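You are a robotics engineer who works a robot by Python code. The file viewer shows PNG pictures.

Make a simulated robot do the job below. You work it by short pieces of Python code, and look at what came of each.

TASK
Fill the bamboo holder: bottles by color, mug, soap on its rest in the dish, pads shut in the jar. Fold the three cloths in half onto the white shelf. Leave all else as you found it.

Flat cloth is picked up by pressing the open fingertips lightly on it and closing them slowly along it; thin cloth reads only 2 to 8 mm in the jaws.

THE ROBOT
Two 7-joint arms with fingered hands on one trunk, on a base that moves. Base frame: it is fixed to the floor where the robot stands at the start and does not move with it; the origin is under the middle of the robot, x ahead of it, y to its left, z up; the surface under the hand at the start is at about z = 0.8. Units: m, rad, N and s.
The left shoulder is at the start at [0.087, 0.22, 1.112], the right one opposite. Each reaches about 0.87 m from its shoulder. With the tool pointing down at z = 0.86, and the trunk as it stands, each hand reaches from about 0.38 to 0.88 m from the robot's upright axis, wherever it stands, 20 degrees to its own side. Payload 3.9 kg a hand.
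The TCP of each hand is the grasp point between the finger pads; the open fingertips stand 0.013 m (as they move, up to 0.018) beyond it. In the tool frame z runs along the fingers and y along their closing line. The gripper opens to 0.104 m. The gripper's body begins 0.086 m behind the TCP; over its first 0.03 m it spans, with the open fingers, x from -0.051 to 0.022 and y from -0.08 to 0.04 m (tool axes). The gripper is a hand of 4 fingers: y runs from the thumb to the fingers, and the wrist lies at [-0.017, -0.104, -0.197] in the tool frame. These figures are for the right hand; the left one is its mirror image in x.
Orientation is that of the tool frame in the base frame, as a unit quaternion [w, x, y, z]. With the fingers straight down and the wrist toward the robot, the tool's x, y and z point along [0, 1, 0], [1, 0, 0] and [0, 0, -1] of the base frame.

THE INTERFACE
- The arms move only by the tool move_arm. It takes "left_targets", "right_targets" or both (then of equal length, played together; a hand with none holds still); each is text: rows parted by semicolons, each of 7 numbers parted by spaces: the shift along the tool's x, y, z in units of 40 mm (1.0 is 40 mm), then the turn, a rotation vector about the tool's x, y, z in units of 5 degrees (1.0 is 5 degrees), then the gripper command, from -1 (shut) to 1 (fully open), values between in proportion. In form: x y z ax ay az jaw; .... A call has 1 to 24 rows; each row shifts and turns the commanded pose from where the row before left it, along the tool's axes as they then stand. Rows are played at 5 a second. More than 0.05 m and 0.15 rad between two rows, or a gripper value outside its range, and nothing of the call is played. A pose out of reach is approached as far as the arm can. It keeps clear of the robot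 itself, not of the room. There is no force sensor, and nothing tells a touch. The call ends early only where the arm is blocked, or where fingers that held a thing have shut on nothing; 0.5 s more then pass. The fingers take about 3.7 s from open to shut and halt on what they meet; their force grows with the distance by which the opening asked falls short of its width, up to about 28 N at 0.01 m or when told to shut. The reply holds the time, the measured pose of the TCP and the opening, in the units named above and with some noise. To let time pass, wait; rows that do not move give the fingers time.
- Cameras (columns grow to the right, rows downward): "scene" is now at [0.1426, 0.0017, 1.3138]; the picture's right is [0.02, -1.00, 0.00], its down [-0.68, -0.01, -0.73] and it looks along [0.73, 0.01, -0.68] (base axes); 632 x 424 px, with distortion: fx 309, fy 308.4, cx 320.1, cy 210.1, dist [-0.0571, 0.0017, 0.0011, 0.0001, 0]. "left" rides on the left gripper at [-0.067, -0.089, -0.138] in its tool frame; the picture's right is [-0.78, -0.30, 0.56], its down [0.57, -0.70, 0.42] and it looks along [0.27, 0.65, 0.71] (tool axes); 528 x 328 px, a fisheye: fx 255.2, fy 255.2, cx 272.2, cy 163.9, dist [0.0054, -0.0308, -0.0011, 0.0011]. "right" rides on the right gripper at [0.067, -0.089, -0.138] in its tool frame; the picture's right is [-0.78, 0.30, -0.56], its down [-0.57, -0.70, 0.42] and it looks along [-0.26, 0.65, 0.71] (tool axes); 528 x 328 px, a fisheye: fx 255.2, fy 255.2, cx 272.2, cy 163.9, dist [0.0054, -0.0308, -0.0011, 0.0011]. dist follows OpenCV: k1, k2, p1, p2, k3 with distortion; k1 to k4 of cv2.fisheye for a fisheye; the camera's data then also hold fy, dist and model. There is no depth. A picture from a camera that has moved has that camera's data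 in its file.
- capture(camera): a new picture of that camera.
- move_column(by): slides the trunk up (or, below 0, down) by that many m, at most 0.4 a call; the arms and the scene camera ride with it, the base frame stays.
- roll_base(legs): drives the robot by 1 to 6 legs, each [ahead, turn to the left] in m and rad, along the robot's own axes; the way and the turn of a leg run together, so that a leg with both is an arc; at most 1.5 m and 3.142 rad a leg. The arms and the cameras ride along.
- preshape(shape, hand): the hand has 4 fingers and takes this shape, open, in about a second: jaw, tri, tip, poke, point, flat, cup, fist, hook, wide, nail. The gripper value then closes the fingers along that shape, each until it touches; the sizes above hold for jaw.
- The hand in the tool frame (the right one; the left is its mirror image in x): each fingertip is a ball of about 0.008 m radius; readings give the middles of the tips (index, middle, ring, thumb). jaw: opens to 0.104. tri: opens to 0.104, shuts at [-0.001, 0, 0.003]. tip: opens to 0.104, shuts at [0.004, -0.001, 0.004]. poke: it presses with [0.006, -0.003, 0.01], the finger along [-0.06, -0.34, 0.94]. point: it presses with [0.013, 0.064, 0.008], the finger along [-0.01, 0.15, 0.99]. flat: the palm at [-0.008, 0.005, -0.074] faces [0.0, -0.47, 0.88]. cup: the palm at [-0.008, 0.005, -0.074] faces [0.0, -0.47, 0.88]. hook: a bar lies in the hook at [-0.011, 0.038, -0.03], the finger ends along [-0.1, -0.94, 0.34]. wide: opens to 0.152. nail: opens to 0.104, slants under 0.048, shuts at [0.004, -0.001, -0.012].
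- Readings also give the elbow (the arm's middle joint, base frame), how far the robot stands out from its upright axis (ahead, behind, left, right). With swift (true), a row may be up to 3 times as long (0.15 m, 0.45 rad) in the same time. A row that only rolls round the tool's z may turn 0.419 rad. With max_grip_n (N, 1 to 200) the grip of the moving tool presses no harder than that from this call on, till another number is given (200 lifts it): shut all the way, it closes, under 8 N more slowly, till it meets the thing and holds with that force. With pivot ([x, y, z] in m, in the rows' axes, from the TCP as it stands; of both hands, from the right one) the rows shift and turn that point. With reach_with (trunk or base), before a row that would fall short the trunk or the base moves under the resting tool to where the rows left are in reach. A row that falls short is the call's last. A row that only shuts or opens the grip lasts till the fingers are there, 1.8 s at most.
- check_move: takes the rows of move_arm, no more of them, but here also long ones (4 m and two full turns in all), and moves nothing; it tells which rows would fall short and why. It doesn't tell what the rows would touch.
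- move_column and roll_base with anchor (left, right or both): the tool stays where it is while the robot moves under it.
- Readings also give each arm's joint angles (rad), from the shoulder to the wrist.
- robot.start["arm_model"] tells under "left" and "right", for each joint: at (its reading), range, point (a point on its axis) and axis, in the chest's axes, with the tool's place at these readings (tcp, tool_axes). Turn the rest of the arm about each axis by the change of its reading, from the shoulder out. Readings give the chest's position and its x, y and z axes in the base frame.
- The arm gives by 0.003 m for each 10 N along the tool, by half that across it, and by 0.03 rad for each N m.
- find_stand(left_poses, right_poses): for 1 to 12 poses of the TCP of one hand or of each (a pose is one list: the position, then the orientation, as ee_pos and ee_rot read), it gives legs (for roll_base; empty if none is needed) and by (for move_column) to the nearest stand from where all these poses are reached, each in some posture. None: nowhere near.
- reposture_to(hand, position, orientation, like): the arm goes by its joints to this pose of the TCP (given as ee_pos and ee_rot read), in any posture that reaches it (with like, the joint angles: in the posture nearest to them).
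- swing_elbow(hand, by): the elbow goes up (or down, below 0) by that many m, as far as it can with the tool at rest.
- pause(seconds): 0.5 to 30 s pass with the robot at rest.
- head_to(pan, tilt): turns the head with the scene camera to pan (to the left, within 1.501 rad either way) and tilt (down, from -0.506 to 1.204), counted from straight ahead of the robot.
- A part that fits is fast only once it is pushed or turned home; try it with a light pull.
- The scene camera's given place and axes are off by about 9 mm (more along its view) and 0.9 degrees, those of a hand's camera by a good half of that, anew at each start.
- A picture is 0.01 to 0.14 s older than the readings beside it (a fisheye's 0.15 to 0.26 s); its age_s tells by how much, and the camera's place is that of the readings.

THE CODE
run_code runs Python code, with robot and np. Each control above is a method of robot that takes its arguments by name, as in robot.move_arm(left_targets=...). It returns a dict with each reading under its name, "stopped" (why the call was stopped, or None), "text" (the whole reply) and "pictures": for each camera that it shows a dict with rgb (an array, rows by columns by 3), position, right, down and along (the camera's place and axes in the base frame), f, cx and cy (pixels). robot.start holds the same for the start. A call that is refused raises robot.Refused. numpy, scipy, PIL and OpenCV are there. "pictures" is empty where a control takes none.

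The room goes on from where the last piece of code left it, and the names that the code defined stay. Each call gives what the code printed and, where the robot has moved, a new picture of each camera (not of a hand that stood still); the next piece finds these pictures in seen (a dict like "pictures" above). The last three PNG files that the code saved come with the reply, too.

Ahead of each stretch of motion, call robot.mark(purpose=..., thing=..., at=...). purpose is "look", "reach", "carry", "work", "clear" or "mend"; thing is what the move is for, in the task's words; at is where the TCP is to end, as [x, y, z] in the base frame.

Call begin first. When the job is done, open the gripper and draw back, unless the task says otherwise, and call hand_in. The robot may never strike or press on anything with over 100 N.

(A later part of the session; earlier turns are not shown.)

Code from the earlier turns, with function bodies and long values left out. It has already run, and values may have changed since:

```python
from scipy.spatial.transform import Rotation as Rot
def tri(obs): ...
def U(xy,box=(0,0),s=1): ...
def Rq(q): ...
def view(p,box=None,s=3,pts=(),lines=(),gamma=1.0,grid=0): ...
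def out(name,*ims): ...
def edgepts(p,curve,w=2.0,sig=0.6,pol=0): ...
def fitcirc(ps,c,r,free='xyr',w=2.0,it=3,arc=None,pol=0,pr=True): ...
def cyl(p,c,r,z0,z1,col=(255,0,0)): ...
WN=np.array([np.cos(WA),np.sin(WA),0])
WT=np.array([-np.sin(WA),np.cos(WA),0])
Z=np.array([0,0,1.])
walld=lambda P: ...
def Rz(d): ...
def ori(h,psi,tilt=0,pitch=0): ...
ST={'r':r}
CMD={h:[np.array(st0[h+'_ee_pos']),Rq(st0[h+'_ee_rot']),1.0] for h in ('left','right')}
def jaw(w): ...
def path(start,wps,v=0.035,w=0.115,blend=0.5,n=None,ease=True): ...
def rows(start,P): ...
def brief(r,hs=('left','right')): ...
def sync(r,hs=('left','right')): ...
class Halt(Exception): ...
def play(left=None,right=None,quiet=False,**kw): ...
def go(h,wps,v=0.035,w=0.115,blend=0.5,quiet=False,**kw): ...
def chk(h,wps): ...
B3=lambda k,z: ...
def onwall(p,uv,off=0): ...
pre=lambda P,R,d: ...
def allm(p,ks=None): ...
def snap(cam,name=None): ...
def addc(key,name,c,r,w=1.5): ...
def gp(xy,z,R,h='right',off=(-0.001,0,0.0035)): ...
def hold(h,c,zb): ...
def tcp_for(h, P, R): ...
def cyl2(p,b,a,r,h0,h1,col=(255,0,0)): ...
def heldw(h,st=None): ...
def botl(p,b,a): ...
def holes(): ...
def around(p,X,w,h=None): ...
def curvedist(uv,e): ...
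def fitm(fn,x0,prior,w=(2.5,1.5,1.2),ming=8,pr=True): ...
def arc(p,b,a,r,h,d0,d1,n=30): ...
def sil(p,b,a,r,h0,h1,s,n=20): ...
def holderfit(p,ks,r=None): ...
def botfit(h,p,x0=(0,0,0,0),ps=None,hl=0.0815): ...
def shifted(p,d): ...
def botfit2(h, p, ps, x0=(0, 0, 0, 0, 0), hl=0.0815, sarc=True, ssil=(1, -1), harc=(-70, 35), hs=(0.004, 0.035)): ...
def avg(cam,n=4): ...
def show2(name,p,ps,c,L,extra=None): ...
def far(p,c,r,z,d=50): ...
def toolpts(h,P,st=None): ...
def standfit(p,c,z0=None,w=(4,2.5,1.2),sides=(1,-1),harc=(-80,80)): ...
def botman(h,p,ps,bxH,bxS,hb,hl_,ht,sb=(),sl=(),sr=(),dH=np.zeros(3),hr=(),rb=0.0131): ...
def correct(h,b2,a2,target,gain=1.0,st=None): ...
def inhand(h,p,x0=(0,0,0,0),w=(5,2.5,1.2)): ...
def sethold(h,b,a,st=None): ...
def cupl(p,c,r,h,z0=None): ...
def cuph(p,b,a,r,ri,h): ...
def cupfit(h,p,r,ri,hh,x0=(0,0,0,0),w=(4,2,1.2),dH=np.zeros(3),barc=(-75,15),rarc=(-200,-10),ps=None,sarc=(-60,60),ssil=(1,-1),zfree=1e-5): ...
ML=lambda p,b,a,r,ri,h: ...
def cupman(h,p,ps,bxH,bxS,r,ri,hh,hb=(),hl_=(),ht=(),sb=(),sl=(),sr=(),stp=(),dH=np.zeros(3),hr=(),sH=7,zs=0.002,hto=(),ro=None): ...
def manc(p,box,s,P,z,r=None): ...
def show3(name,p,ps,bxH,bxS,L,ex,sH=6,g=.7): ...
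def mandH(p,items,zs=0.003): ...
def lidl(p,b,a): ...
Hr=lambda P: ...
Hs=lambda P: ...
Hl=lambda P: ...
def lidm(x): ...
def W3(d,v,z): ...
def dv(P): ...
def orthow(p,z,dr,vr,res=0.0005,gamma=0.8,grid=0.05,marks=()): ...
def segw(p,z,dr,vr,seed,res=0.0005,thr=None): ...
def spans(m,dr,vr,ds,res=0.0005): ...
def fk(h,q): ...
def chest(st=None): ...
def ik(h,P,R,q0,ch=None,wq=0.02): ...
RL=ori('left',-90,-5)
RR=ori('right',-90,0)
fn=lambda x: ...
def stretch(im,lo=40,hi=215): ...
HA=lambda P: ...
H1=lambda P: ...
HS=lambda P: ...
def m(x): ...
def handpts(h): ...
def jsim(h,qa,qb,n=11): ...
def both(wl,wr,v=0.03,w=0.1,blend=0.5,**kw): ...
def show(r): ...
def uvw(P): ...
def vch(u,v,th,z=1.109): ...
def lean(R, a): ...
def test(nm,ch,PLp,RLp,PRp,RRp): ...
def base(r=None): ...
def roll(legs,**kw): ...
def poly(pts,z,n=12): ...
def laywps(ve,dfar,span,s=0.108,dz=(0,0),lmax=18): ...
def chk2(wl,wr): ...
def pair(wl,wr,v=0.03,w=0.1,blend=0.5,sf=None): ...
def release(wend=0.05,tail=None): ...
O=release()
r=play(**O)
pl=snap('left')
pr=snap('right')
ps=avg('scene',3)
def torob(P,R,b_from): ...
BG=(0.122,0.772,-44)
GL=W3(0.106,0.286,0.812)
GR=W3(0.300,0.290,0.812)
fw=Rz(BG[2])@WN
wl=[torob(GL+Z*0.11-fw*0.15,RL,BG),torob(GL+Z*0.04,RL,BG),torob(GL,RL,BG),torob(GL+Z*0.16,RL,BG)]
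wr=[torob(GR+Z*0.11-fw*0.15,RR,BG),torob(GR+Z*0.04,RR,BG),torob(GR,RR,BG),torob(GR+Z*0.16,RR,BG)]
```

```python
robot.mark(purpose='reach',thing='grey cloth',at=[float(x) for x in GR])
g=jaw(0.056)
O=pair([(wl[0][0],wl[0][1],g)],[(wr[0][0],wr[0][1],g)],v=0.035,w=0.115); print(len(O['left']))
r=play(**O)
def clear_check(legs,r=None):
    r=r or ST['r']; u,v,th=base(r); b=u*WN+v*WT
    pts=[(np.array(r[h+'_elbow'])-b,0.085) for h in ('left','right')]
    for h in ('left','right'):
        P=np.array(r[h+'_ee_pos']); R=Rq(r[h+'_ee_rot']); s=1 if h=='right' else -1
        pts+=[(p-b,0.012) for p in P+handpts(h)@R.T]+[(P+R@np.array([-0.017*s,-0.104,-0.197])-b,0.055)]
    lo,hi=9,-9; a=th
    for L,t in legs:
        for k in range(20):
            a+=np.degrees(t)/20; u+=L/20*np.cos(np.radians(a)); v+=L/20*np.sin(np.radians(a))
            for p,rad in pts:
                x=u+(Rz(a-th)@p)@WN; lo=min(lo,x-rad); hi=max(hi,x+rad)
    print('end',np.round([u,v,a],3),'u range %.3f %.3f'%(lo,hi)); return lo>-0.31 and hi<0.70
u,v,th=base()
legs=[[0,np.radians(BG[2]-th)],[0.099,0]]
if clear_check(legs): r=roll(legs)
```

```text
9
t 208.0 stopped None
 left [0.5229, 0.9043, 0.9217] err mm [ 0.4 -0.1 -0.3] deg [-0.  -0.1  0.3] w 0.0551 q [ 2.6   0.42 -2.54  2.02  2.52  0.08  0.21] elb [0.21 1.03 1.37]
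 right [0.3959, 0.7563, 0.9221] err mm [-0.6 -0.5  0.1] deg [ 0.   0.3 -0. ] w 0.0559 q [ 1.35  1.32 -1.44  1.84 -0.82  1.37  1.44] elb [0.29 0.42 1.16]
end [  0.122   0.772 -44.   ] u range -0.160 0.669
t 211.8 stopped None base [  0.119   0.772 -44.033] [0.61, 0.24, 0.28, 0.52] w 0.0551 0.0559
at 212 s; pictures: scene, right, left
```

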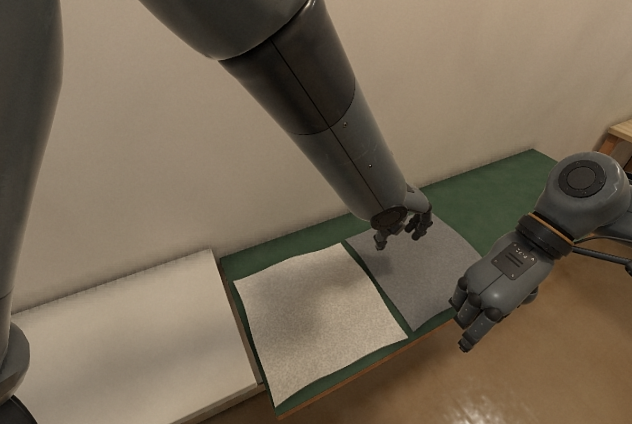

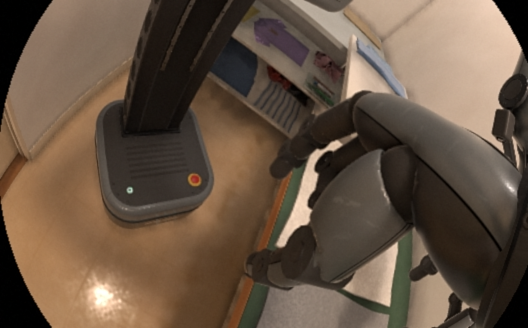

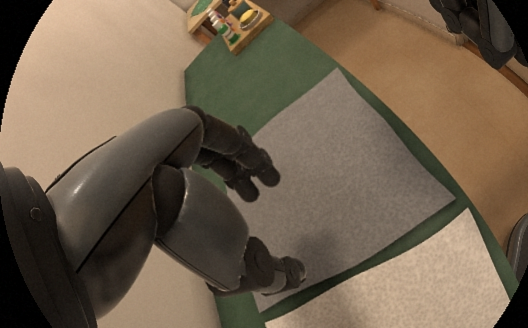

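```python
ps=avg('scene',4); pl=avg('left',3); pr=avg('right',3)
mk=[dv(GL),dv(GR)]
out('a.png',orthow(ps,0.803,(0.0,0.37),(0.12,0.46),0.0007,marks=mk),orthow(pl,0.803,(0.0,0.37),(0.12,0.46),0.0007,marks=mk),orthow(pr,0.803,(0.0,0.37),(0.12,0.46),0.0007,marks=mk))
out('b.png',orthow(ps,0.803,(0.0,0.37),(0.38,0.72),0.0006))
print(ST['r']['left_joint angles'])
chk2([(GL+Z*0.04,RL),(GL,RL),(GL+Z*0.17,RL)],[(GR+Z*0.04,RR),(GR,RR),(GR+Z*0.17,RR)])
```

```text
[2.595, 0.424, -2.543, 2.023, 2.519, 0.077, 0.213]
every row is in reach
left fingertips at the last pose, as now bent (base frame): [[0.59, 0.302, 0.977], [0.611, 0.304, 0.979], [0.621, 0.347, 1.038], [0.593, 0.374, 0.979]]
right fingertips at the last pose, as now bent (base frame): [[0.39, 0.358, 0.977], [0.414, 0.323, 1.027], [0.433, 0.321, 1.035], [0.406, 0.289, 0.978]]
at 212 s; pictures: scene, a.png, b.png
```

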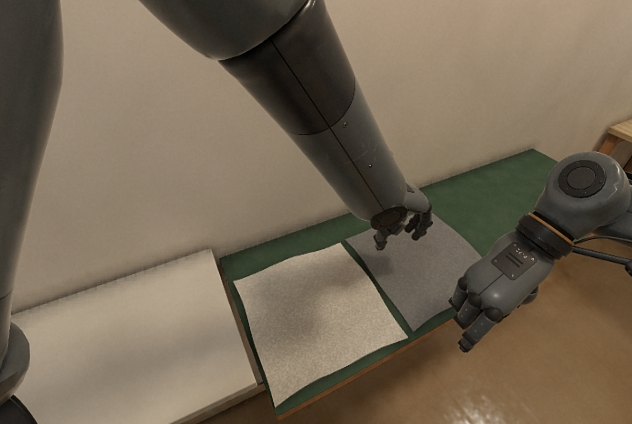

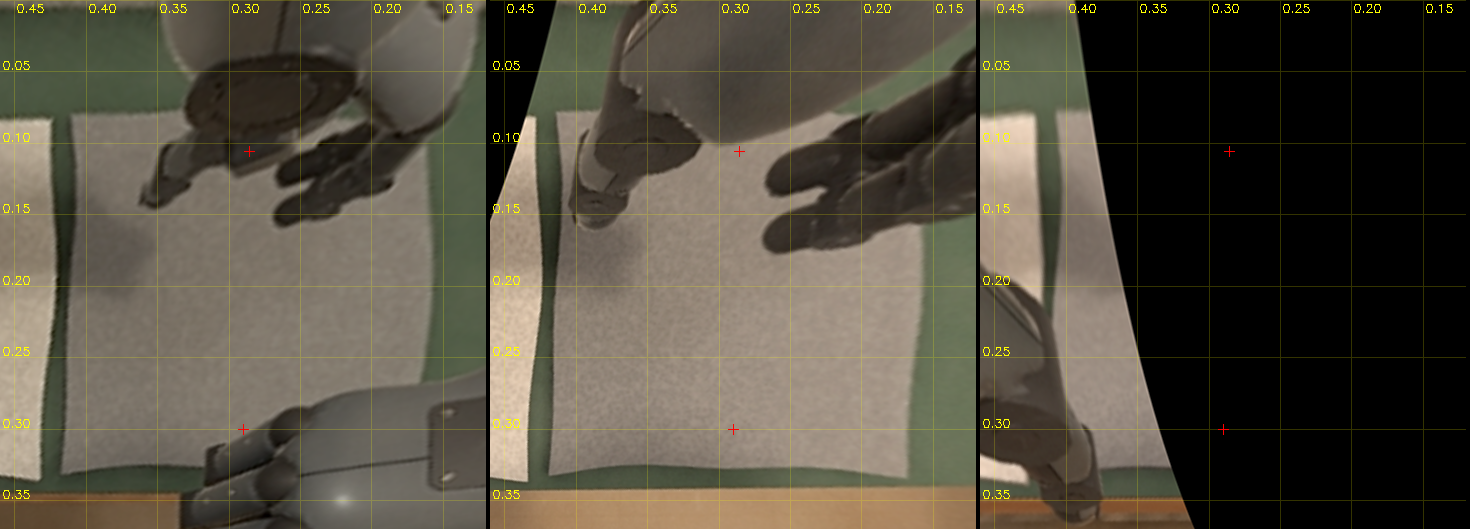

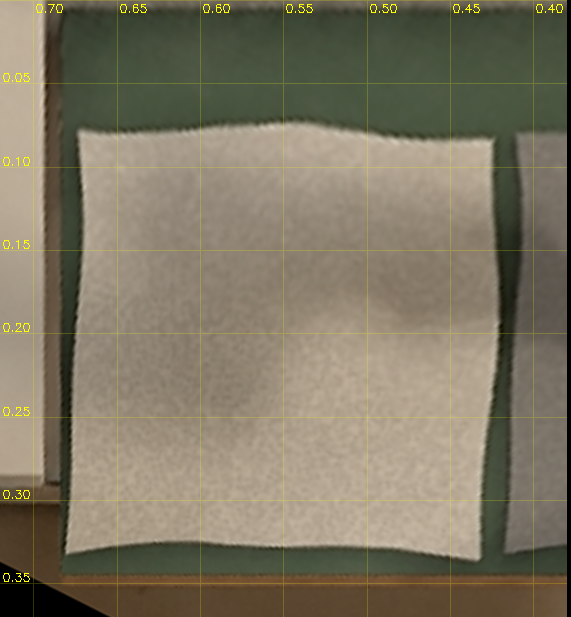

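```python
GL=W3(0.104,0.2875,0.8125); GR=W3(0.298,0.2945,0.8115)
robot.mark(purpose='reach',thing='grey cloth',at=[float(x) for x in GR])
O=pair([(GL+Z*0.04-fw*0.012,RL,g),(GL+Z*0.010,RL,g),(GL,RL,g)],[(GR+Z*0.04-fw*0.012,RR,g),(GR+Z*0.010,RR,g),(GR,RR,g)],v=0.03,sf=[1,0.5,0.15]); print(len(O['left']))
r=play(**O); show(r)
pl=snap('left'); pr=snap('right')
out('a.png',orthow(pl,0.803,(0.0,0.37),(0.12,0.46),0.0007,marks=[dv(GL),dv(GR)]),orthow(pr,0.803,(0.0,0.37),(0.12,0.46),0.0007,marks=[dv(GL),dv(GR)]))
```

```text
11
t 214.3 stopped None
 left [0.5983, 0.3388, 0.8137] err mm [ 0.8 -1.   1.2] deg [-0.2 -0.1  0.1] w 0.0551 q [ 1.92  0.42 -2.31  1.32  2.2  -0.18  0.11] elb [0.47 0.7  1.22]
 right [0.4039, 0.3299, 0.8112] err mm [ 0.3 -0.3 -0.3] deg [-0.1  0.1  0.1] w 0.0559 q [ 1.28  0.82 -1.52  1.03 -0.85  1.48  1.11] elb [0.1  0.29 1.09]
left tri w 0.0551 tool [[-0.0097, 0.0347, 0.0034], [0.0108, 0.0355, 0.0037], [0.0297, -0.0073, -0.0538], [-0.0003, -0.0366, 0.0035]] 
    dvz [[0.1126, 0.2517, 0.8096], [0.0921, 0.251, 0.8111], [0.0784, 0.294, 0.8699], [0.1034, 0.323, 0.81]]
right tip w 0.0559 tool [[0.0096, 0.0345, 0.0041], [-0.0109, -0.0033, -0.046], [-0.0297, -0.0069, -0.0537], [-0.0002, -0.0354, 0.0037]] 
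    dvz [[0.3074, 0.3287, 0.8071], [0.2867, 0.291, 0.8572], [0.2679, 0.2875, 0.8649], [0.2974, 0.2588, 0.8076]]
at 214 s; pictures: scene, right, left, a.png
```

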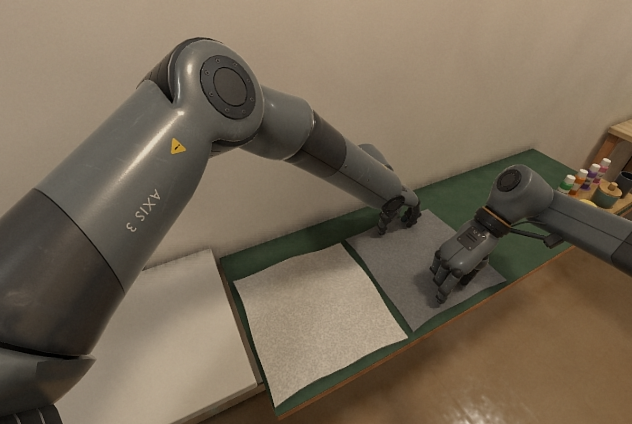

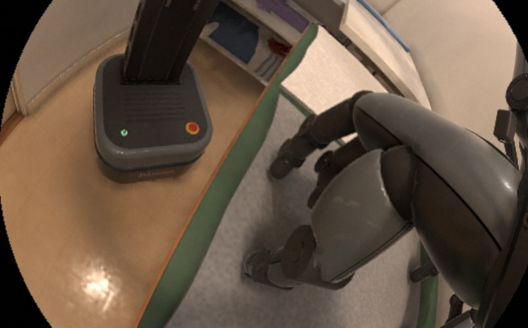

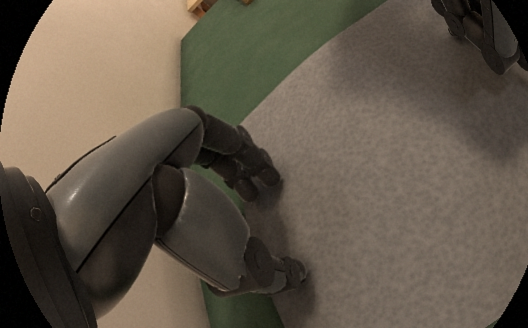

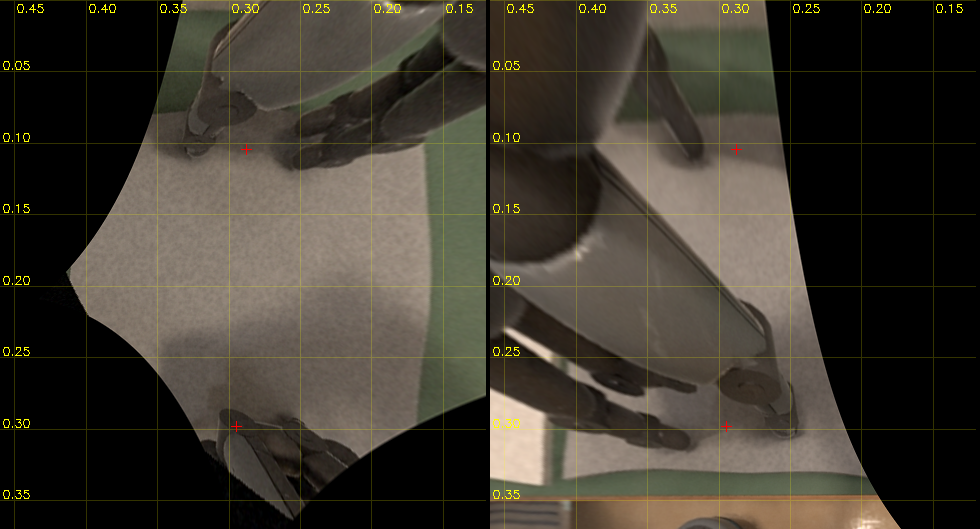

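```python
def press(want=0.0015,step=0.003,nmax=3):
    for k in range(nmax):
        r=ST['r']; e={h:r[h+'_ee_pos'][2]-CMD[h][0][2] for h in CMD}
        dz={h:(step if e[h]<0.0005 else max(0,(want-e[h])*1.3)) for h in CMD}
        if all(e[h]>=0.0008 for h in CMD): return e
        play(**{h:[(CMD[h][0]-Z*dz[h]*t,CMD[h][1],CMD[h][2]) for t in (0.5,1)] for h in CMD})
    r=ST['r']; return {h:r[h+'_ee_pos'][2]-CMD[h][0][2] for h in CMD}
e=press(nmax=2); print(e); show(ST['r'])
def gather(w0=0.056):
    P={h:CMD[h][0].copy() for h in CMD}
    ws=np.linspace(w0,0.016,10)[1:]
    r=play(**{h:[(P[h],CMD[h][1],jaw(w)) for w in ws] for h in CMD},max_grip_n=15); show(r); return r
if min(e.values())>=0.0008:
    robot.mark(purpose='work',thing='grey cloth',at=[float(x) for x in CMD['right'][0]])
    r=gather()
    pl=snap('left'); pr=snap('right'); ps=snap('scene')
    out('a.png',view(pl,(170,0,528,328),2,gamma=0.7),view(pr,(180,60,460,328),2.5,gamma=0.7))
    out('b.png',view(ps,(320,170,540,350),5,gamma=0.7))
```

```text
t 215.2 stopped None
 left [0.5984, 0.3388, 0.8135] err mm [ 0.9 -1.   1.4] deg [-0.3 -0.2  0. ] w 0.0548 q [ 1.92  0.42 -2.31  1.32  2.2  -0.18  0.11] elb [0.47 0.7  1.22]
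 right [0.4042, 0.3299, 0.8096] err mm [ 0.6 -0.3  1.1] deg [-0.1 -0.   0.1] w 0.0551 q [ 1.28  0.82 -1.52  1.03 -0.86  1.48  1.11] elb [0.1  0.28 1.09]
{'left': np.float64(0.0013900000000000023), 'right': np.float64(0.0010999999999999899)}
left tri w 0.0548 tool [[-0.0097, 0.0347, 0.0034], [0.0108, 0.0355, 0.0037], [0.0297, -0.0073, -0.0538], [-0.001, -0.0363, 0.0014]] 
    dvz [[0.1125, 0.2517, 0.8094], [0.0921, 0.2509, 0.811], [0.0784, 0.2941, 0.8697], [0.1041, 0.3227, 0.8118]]
right tip w 0.0551 tool [[0.0096, 0.0345, 0.0041], [-0.0109, -0.0033, -0.046], [-0.0297, -0.0069, -0.0537], [0.0007, -0.0367, 0.0026]] 
    dvz [[0.3071, 0.3286, 0.8054], [0.2865, 0.291, 0.8556], [0.2677, 0.2875, 0.8633], [0.298, 0.2575, 0.8071]]
t 219.1 stopped None
 left [0.5979, 0.3388, 0.8132] err mm [ 0.4 -1.   1.1] deg [-0.2 -0.1  0.1] w 0.0148 q [ 1.92  0.42 -2.31  1.32  2.2  -0.18  0.11] elb [0.47 0.7  1.22]
 right [0.404, 0.3297, 0.8091] err mm [ 0.4 -0.5  0.6] deg [-0.1 -0.   0.1] w 0.0118 q [ 1.28  0.82 -1.52  1.03 -0.86  1.48  1.11] elb [0.1  0.28 1.09]
left tri w 0.0148 tool [[-0.008, 0.0156, 0.0039], [0.011, 0.0128, 0.0036], [0.0298, -0.0052, -0.0629], [-0.001, -0.01, 0.0011]] 
    dvz [[0.1113, 0.2709, 0.8087], [0.0924, 0.2737, 0.8106], [0.0795, 0.292, 0.8785], [0.1046, 0.2965, 0.812]]
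right tip w 0.0118 tool [[0.0084, 0.0094, 0.0033], [-0.0103, -0.0026, -0.0552], [-0.0304, -0.0068, -0.0619], [0.0008, -0.0096, 0.0019]] 
    dvz [[0.3061, 0.3034, 0.8058], [0.2873, 0.2915, 0.8643], [0.2672, 0.2874, 0.871], [0.2984, 0.2844, 0.8072]]
at 219 s; pictures: scene, right, left, a.png, b.png
```

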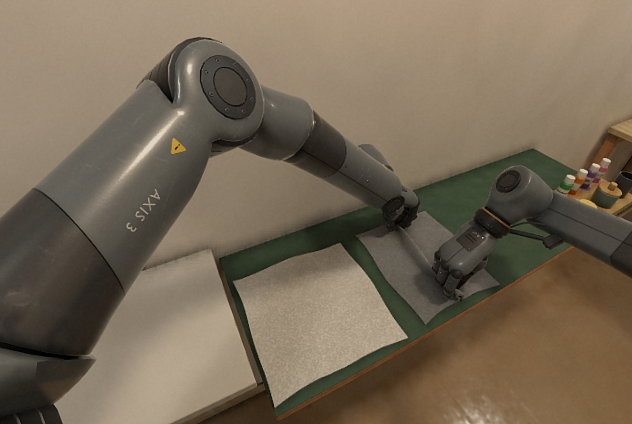

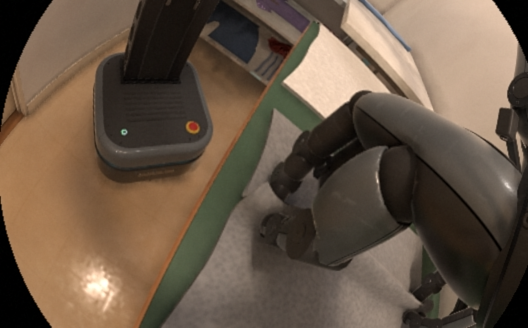

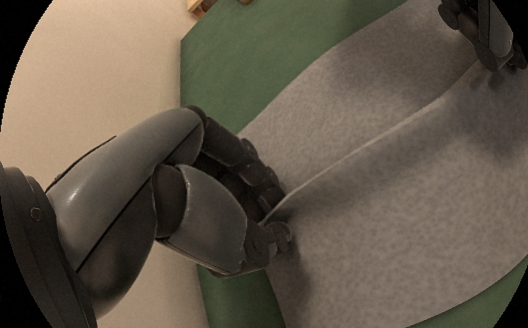

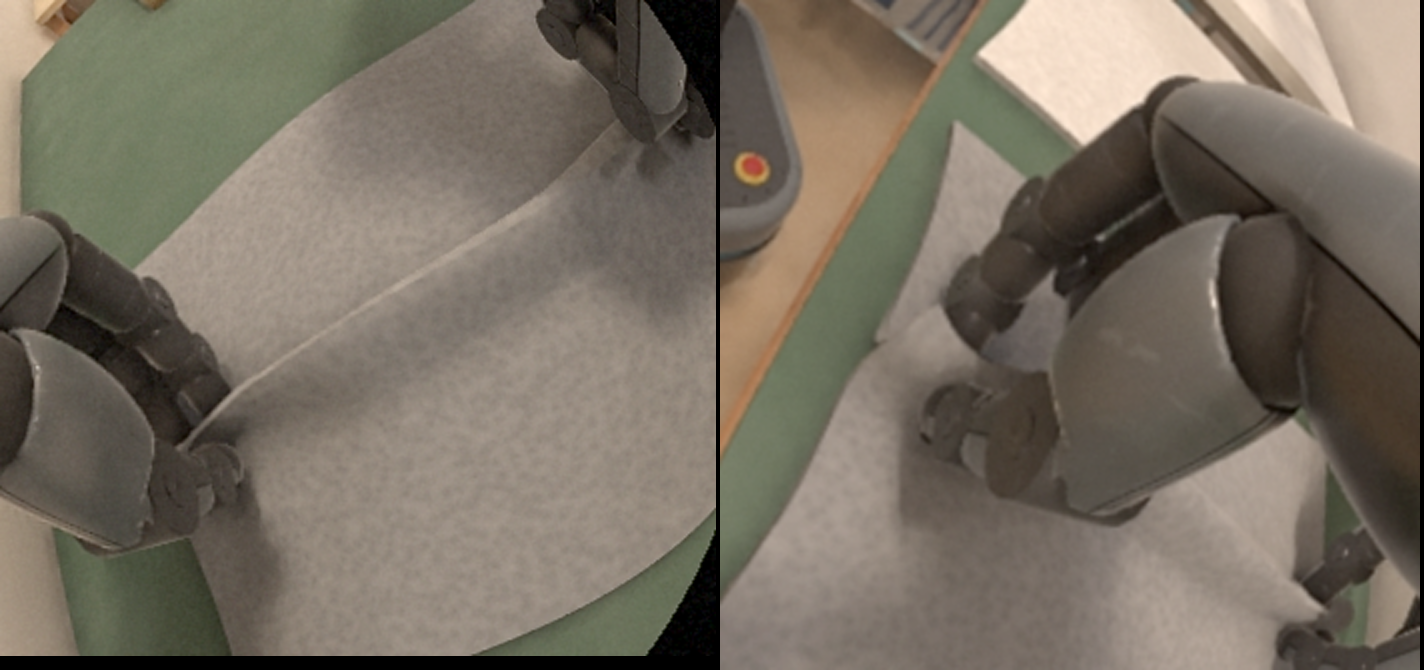

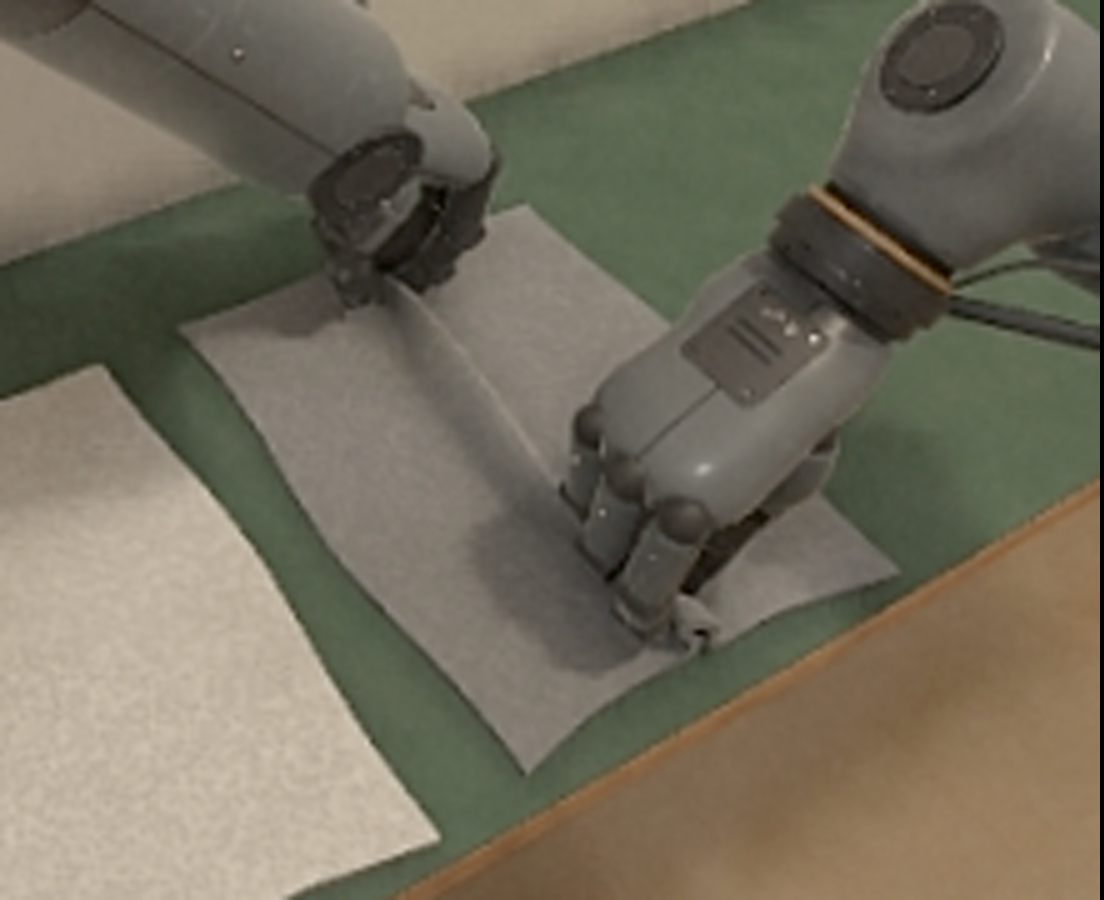

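```python
out('c.png',orthow(ps,0.803,(0.0,0.37),(0.12,0.46),0.0007,marks=[dv(GL),dv(GR)]),orthow(pl,0.803,(0.0,0.37),(0.12,0.46),0.0007))
def pinchlift():
    P={h:CMD[h][0].copy() for h in CMD}
    zs=[0.001,0.002,0.003,0.0035,0.005,0.008,0.012,0.016,0.020,0.024,0.027]
    r=play(**{h:[(P[h]+Z*z,CMD[h][1],-1.0) for z in zs] for h in CMD},max_grip_n=6); show(r); return r
robot.mark(purpose='work',thing='grey cloth',at=[float(x) for x in GR+Z*0.165])
r=pinchlift()
pl=snap('left'); pr=snap('right'); ps=snap('scene')
out('a.png',view(pl,(170,0,528,328),2,gamma=0.7),view(pr,(180,60,460,328),2.5,gamma=0.7))
out('b.png',view(ps,(320,170,540,350),5,gamma=0.7))
```

```text
t 221.7 stopped None
 left [0.5977, 0.3391, 0.8388] err mm [ 0.2 -0.7 -0.3] deg [0.  0.1 0. ] w 0.0107 q [ 1.97  0.45 -2.3   1.34  2.27 -0.22  0.05] elb [0.47 0.71 1.23]
 right [0.4041, 0.3295, 0.8349] err mm [ 0.5 -0.7 -0.6] deg [-0.1  0.1  0.1] w 0.0104 q [ 1.31  0.85 -1.51  1.06 -0.85  1.5   1.14] elb [0.1  0.28 1.1 ]
left tri w 0.0107 tool [[-0.0067, 0.0124, 0.0028], [0.0109, 0.0122, 0.0027], [0.0298, -0.0052, -0.0629], [-0.0012, -0.0095, 0.0013]] 
    dvz [[0.1103, 0.2744, 0.8354], [0.0927, 0.2746, 0.837], [0.0796, 0.292, 0.904], [0.1049, 0.2963, 0.8374]]
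right tip w 0.0104 tool [[0.0084, 0.0094, 0.0033], [-0.0105, -0.0022, -0.0566], [-0.0306, -0.0052, -0.0641], [0.0001, -0.0089, 0.0022]] 
    dvz [[0.306, 0.3032, 0.8316], [0.2869, 0.2917, 0.8915], [0.2668, 0.2888, 0.8989], [0.2976, 0.2849, 0.8327]]
at 222 s; pictures: scene, right, left, c.png, a.png, b.png
```

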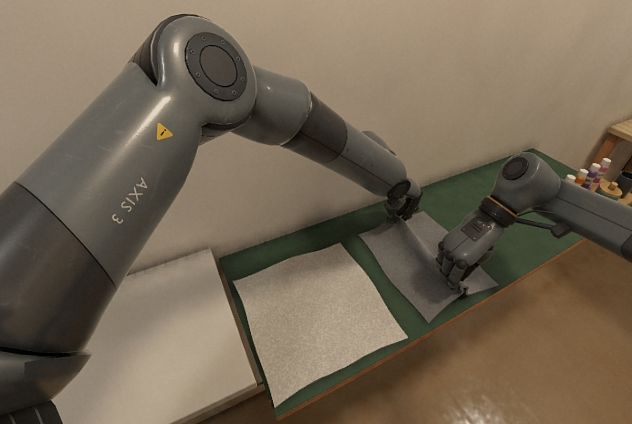

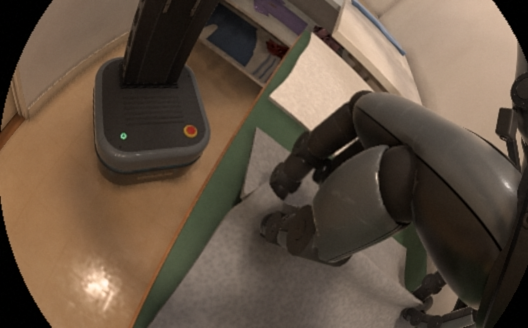

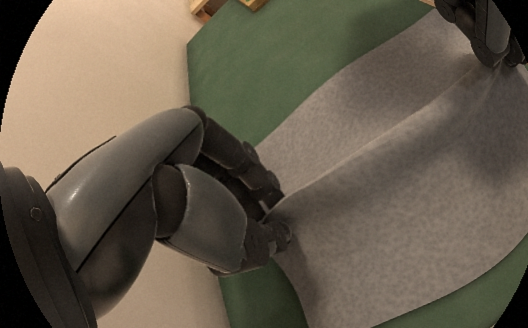

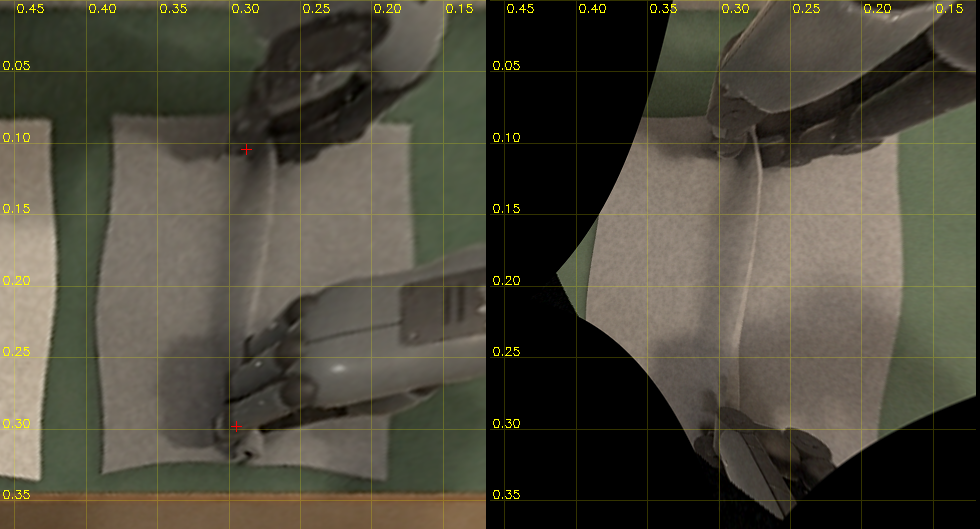

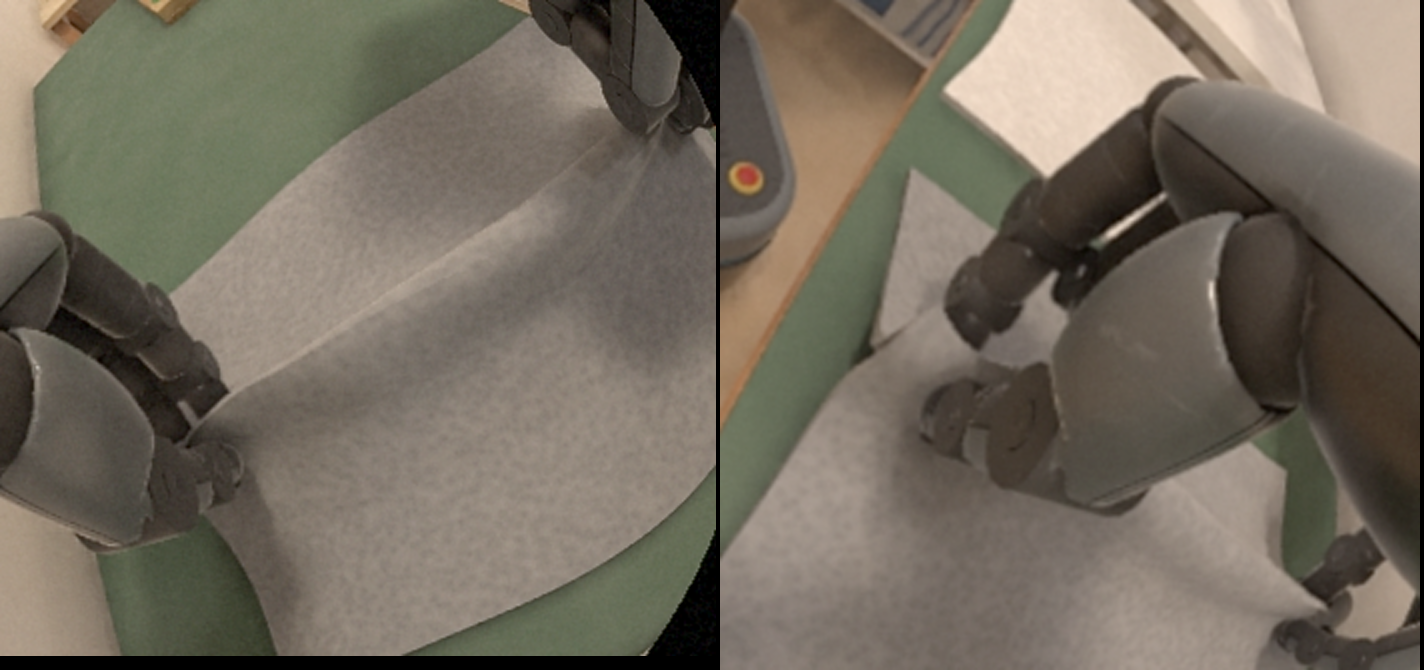

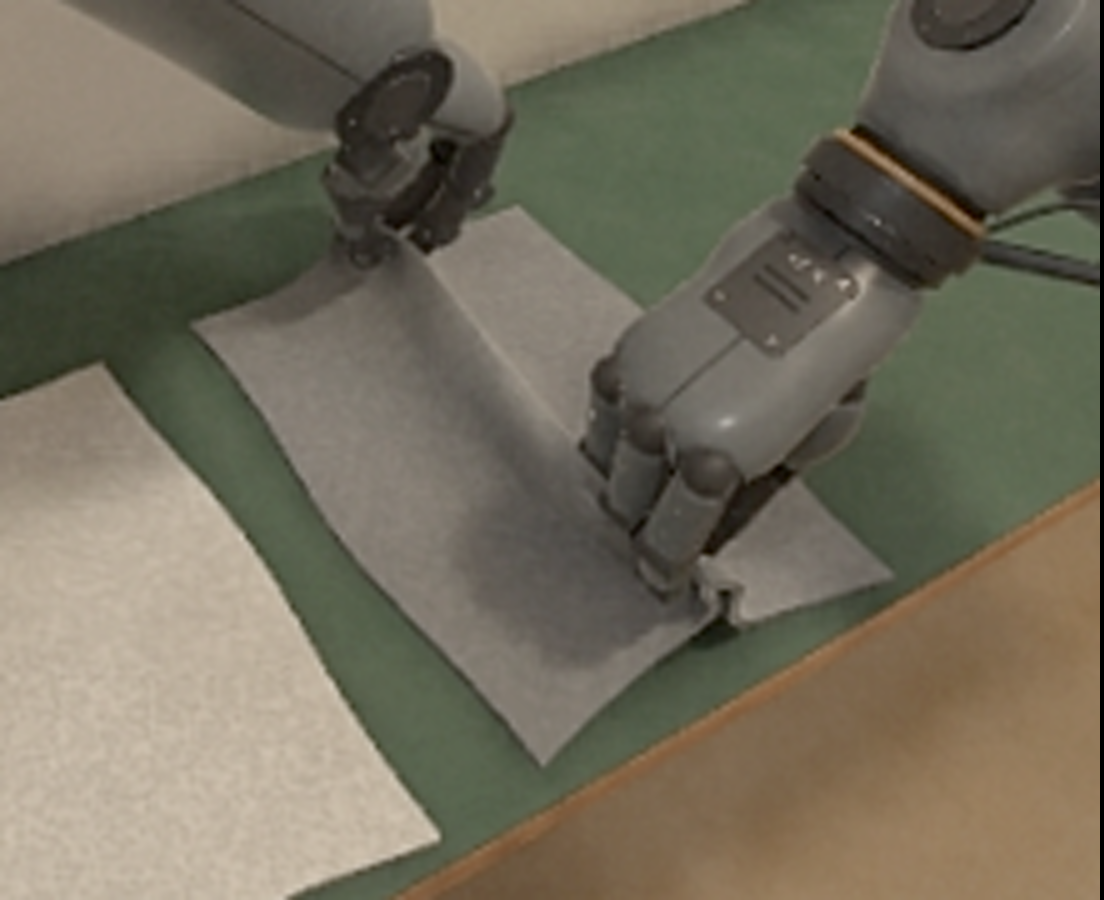

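```python
PLg=CMD['left'][0].copy(); PRg=CMD['right'][0].copy(); PLg[2]=0.8121; PRg[2]=0.8090
wl=[(PLg+Z*0.125,RL,-1.0),(PLg+Z*0.165-fw*0.04,RL,-1.0),(PLg+Z*0.18-fw*0.15,RL,-1.0)]
wr=[(PRg+Z*0.125,RR,-1.0),(PRg+Z*0.165-fw*0.04,RR,-1.0),(PRg+Z*0.18-fw*0.15,RR,-1.0)]
BB=(0.063,0.794,-7)
l2,r2=laywps(1.028,0.064,0.194,s=0.118)
l3,r3=laywps(0.865,0.064,0.194,s=0.115)
WL=W3(0.104,0.55,0.812); WR=W3(0.298,0.557,0.81)
A=wl+[torob(w[0],w[1],BB) for w in (l2[0],l2[2],l2[-1],(WL+Z*0.1,RL),(WL,RL),(WL+Z*0.17,RL),l3[0],l3[-1])]
B=wr+[torob(w[0],w[1],BB) for w in (r2[0],r2[2],r2[-1],(WR+Z*0.1,RR),(WR,RR),(WR+Z*0.17,RR),r3[0],r3[-1])]
chk2(A,B)
robot.mark(purpose='carry',thing='grey cloth',at=[float(x) for x in r2[-1][0]])
O=pair(wl,wr,v=0.028,blend=0.7,sf=[0.55,0.7,0.9]); print(len(O['left']))
r=play(**O); show(r)
pl=snap('left'); pr=snap('right'); ps=snap('scene')
out('a.png',view(pl,(170,0,528,328),2,gamma=0.7),view(pr,(140,60,460,328),2.5,gamma=0.7))
out('b.png',view(ps,(300,100,560,380),4,gamma=0.7))
```

```text
every row is in reach
left fingertips at the last pose, as now bent (base frame): [[0.525, 0.414, 0.85], [0.54, 0.403, 0.854], [0.541, 0.396, 0.925], [0.54, 0.427, 0.86]]
right fingertips at the last pose, as now bent (base frame): [[0.371, 0.535, 0.858], [0.371, 0.499, 0.911], [0.385, 0.485, 0.917], [0.368, 0.515, 0.853]]
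15
t 225.3 stopped None
 left [0.4822, 0.434, 0.9912] err mm [ 1.1 -0.4 -0.9] deg [ 0.  -0.   0.1] w 0.0107 q [ 2.66  0.64 -2.47  2.05  2.34 -0.13  0.3 ] elb [0.37 0.8  1.4 ]
 right [0.288, 0.4246, 0.9886] err mm [ 0.8 -0.2 -0.4] deg [-0.   0.2 -0.1] w 0.0104 q [ 1.44  1.35 -1.37  1.85 -0.75  1.47  1.52] elb [-0.03  0.27  1.18]
left tri w 0.0107 tool [[-0.0067, 0.0124, 0.0028], [0.0109, 0.0122, 0.0027], [0.0298, -0.0052, -0.0629], [-0.0012, -0.0095, 0.0013]] 
    dvz [[0.2172, 0.3788, 0.9878], [0.1997, 0.3791, 0.9895], [0.1867, 0.3965, 1.0565], [0.2119, 0.4007, 0.9898]]
right tip w 0.0104 tool [[0.0084, 0.0094, 0.0033], [-0.0105, -0.0022, -0.0566], [-0.0306, -0.0052, -0.0641], [0.0001, -0.0089, 0.0022]] 
    dvz [[0.4135, 0.4079, 0.9853], [0.3944, 0.3962, 1.0452], [0.3743, 0.3932, 1.0526], [0.4052, 0.3895, 0.9864]]
at 225 s; pictures: scene, right, left, a.png, b.png
```

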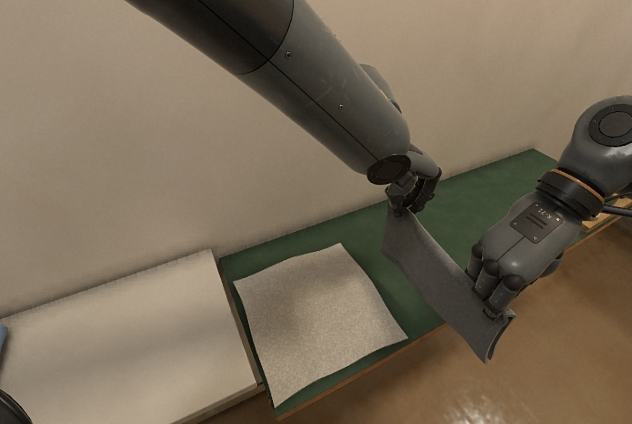

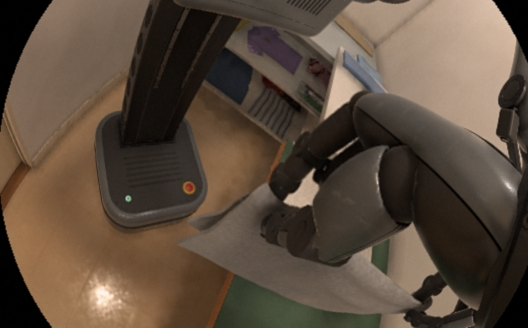

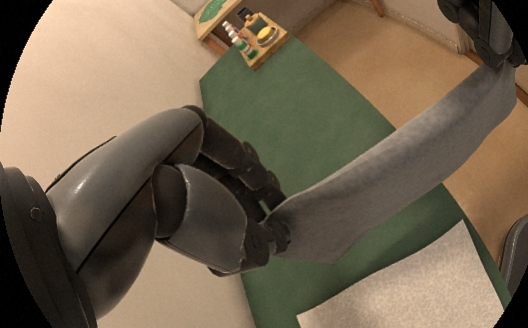

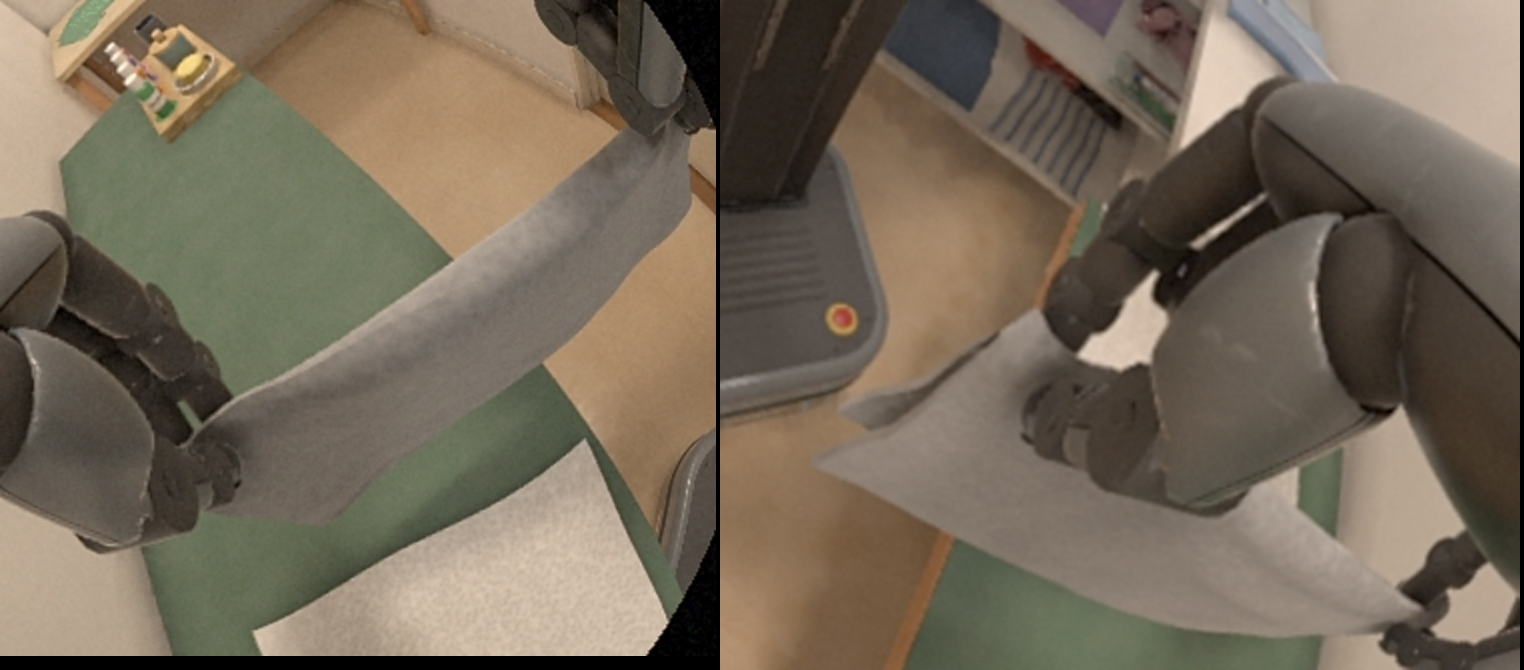

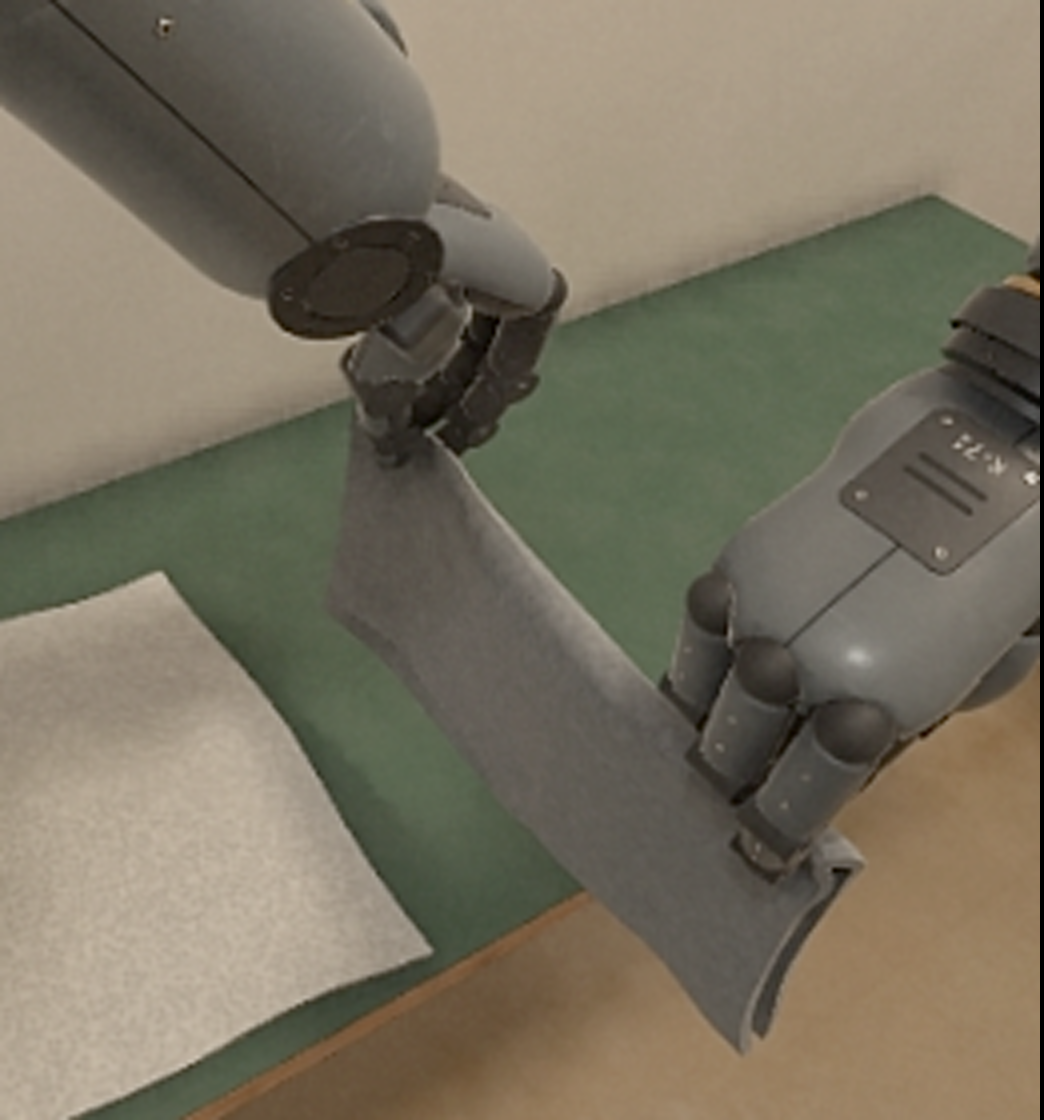

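```python
Xa,ea=tri([(ps,U((745,1052),(300,100),4)),(pr,U((838-720,410),(140,60),2.5))]); Xb,eb=tri([(ps,U((328,608),(300,100),4)),(pl,U((330,526),(170,0),2))])
print('near/far bottom',Xa,ea,Xb,eb)
sN=CMD['right'][0][2]-Xa[2]; sF=CMD['left'][0][2]-Xb[2]; print(sN,sF)
def midturn(wl0,wr0,ts=(0.33,0.67)):
    """waypoints that turn the pair rigidly from the present pose to (wl0,wr0)"""
    a,b=CMD['left'][0],CMD['right'][0]; c,d=wl0[0],wr0[0]; m0=(a+b)/2; m1=(c+d)/2; s0=a-b; s1=c-d
    an=np.degrees(np.arctan2(np.cross(s0,s1)[2],s0[:2]@s1[:2])); L=[];R_=[]
    for t in ts:
        s=Rz(an*t)@s0*(1-t)+Rz(-an*(1-t))@s1*t; m=m0+(m1-m0)*t
        f=lambda A,B:A@Rot.from_rotvec(Rot.from_matrix(A.T@B).as_rotvec()*t).as_matrix()
        L.append((m+s/2,f(CMD['left'][1],wl0[1]),-1.0)); R_.append((m-s/2,f(CMD['right'][1],wr0[1]),-1.0))
    return L,R_
u,v,th=base(); legs=[[-0.061,np.radians(-7-th)]]
if min(Xa[2],Xb[2])>0.852 and clear_check(legs):
    r=roll(legs); CMD['left'][2]=CMD['right'][2]=-1.0
    if min(r['left_gripper_width'],r['right_gripper_width'])>0.007 and not r['stopped']:
        s=float(np.clip(max(sN,sF),0.105,0.125))
        wl,wr=laywps(1.028,0.064,0.194,s=s)
        L_,R_=midturn(wl[0],wr[0])
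        O=pair(L_+wl,R_+wr,v=0.028,w=0.09,blend=0.7,sf=[1,1,0.9,0.58,0.58,0.58,0.55,0.42]); print(len(O['left']))
        r=play(**O); show(r)
    pl=snap('left'); pr=snap('right'); ps=snap('scene')
    out('a.png',view(pl,(170,0,528,328),2,gamma=0.7),view(pr,(140,60,460,328),2.5,gamma=0.7))
    out('b.png',view(ps,(100,130,400,390),4,gamma=0.7))
```

```text
near/far bottom [0.251  0.4187 0.8805] [array([0.2, 0.2]), array([0.3, 0.2])] [0.4921 0.4497 0.88  ] [array([-0.7, -0.3]), array([ 0.7, -1.2])]
0.10845866047746766 0.11210932028094556
end [ 0.064  0.797 -7.   ] u range -0.074 0.683
t 228.9 stopped None base [ 0.067  0.796 -8.223] [0.6, 0.24, 0.29, 0.52] w 0.0107 0.0104
29
t 235.8 stopped None
 left [0.5836, 0.966, 0.8577] err mm [-0.4  0.7 -0.3] deg [-0.5  0.   0. ] w 0.0107 q [ 1.99  1.15 -2.2   1.9   2.05 -0.6  -0.77] elb [0.31 1.17 1.26]
 right [0.3907, 0.9494, 0.8576] err mm [-0.   0.7 -0.4] deg [-0.1 -0.  -0.3] w 0.0104 q [ 1.32  0.68 -1.53  1.74 -1.    0.44  2.24] elb [0.34 0.46 1.08]
left tri w 0.0107 tool [[-0.0067, 0.0124, 0.0028], [0.0107, 0.0105, 0.0022], [0.0298, -0.0052, -0.0629], [-0.0012, -0.0087, 0.002]] 
    dvz [[0.0703, 0.902, 0.85], [0.0534, 0.9026, 0.8546], [0.0482, 0.8972, 0.9238], [0.0651, 0.9216, 0.8582]]
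right tip w 0.0104 tool [[0.0078, 0.0093, 0.0035], [-0.0105, -0.0022, -0.0566], [-0.0306, -0.0052, -0.0641], [-0.0009, -0.0078, 0.0029]] 
    dvz [[0.2657, 0.9225, 0.8571], [0.2476, 0.8931, 0.9108], [0.2275, 0.8878, 0.917], [0.2571, 0.906, 0.8524]]
at 236 s; pictures: scene, right, left, a.png, b.png
```

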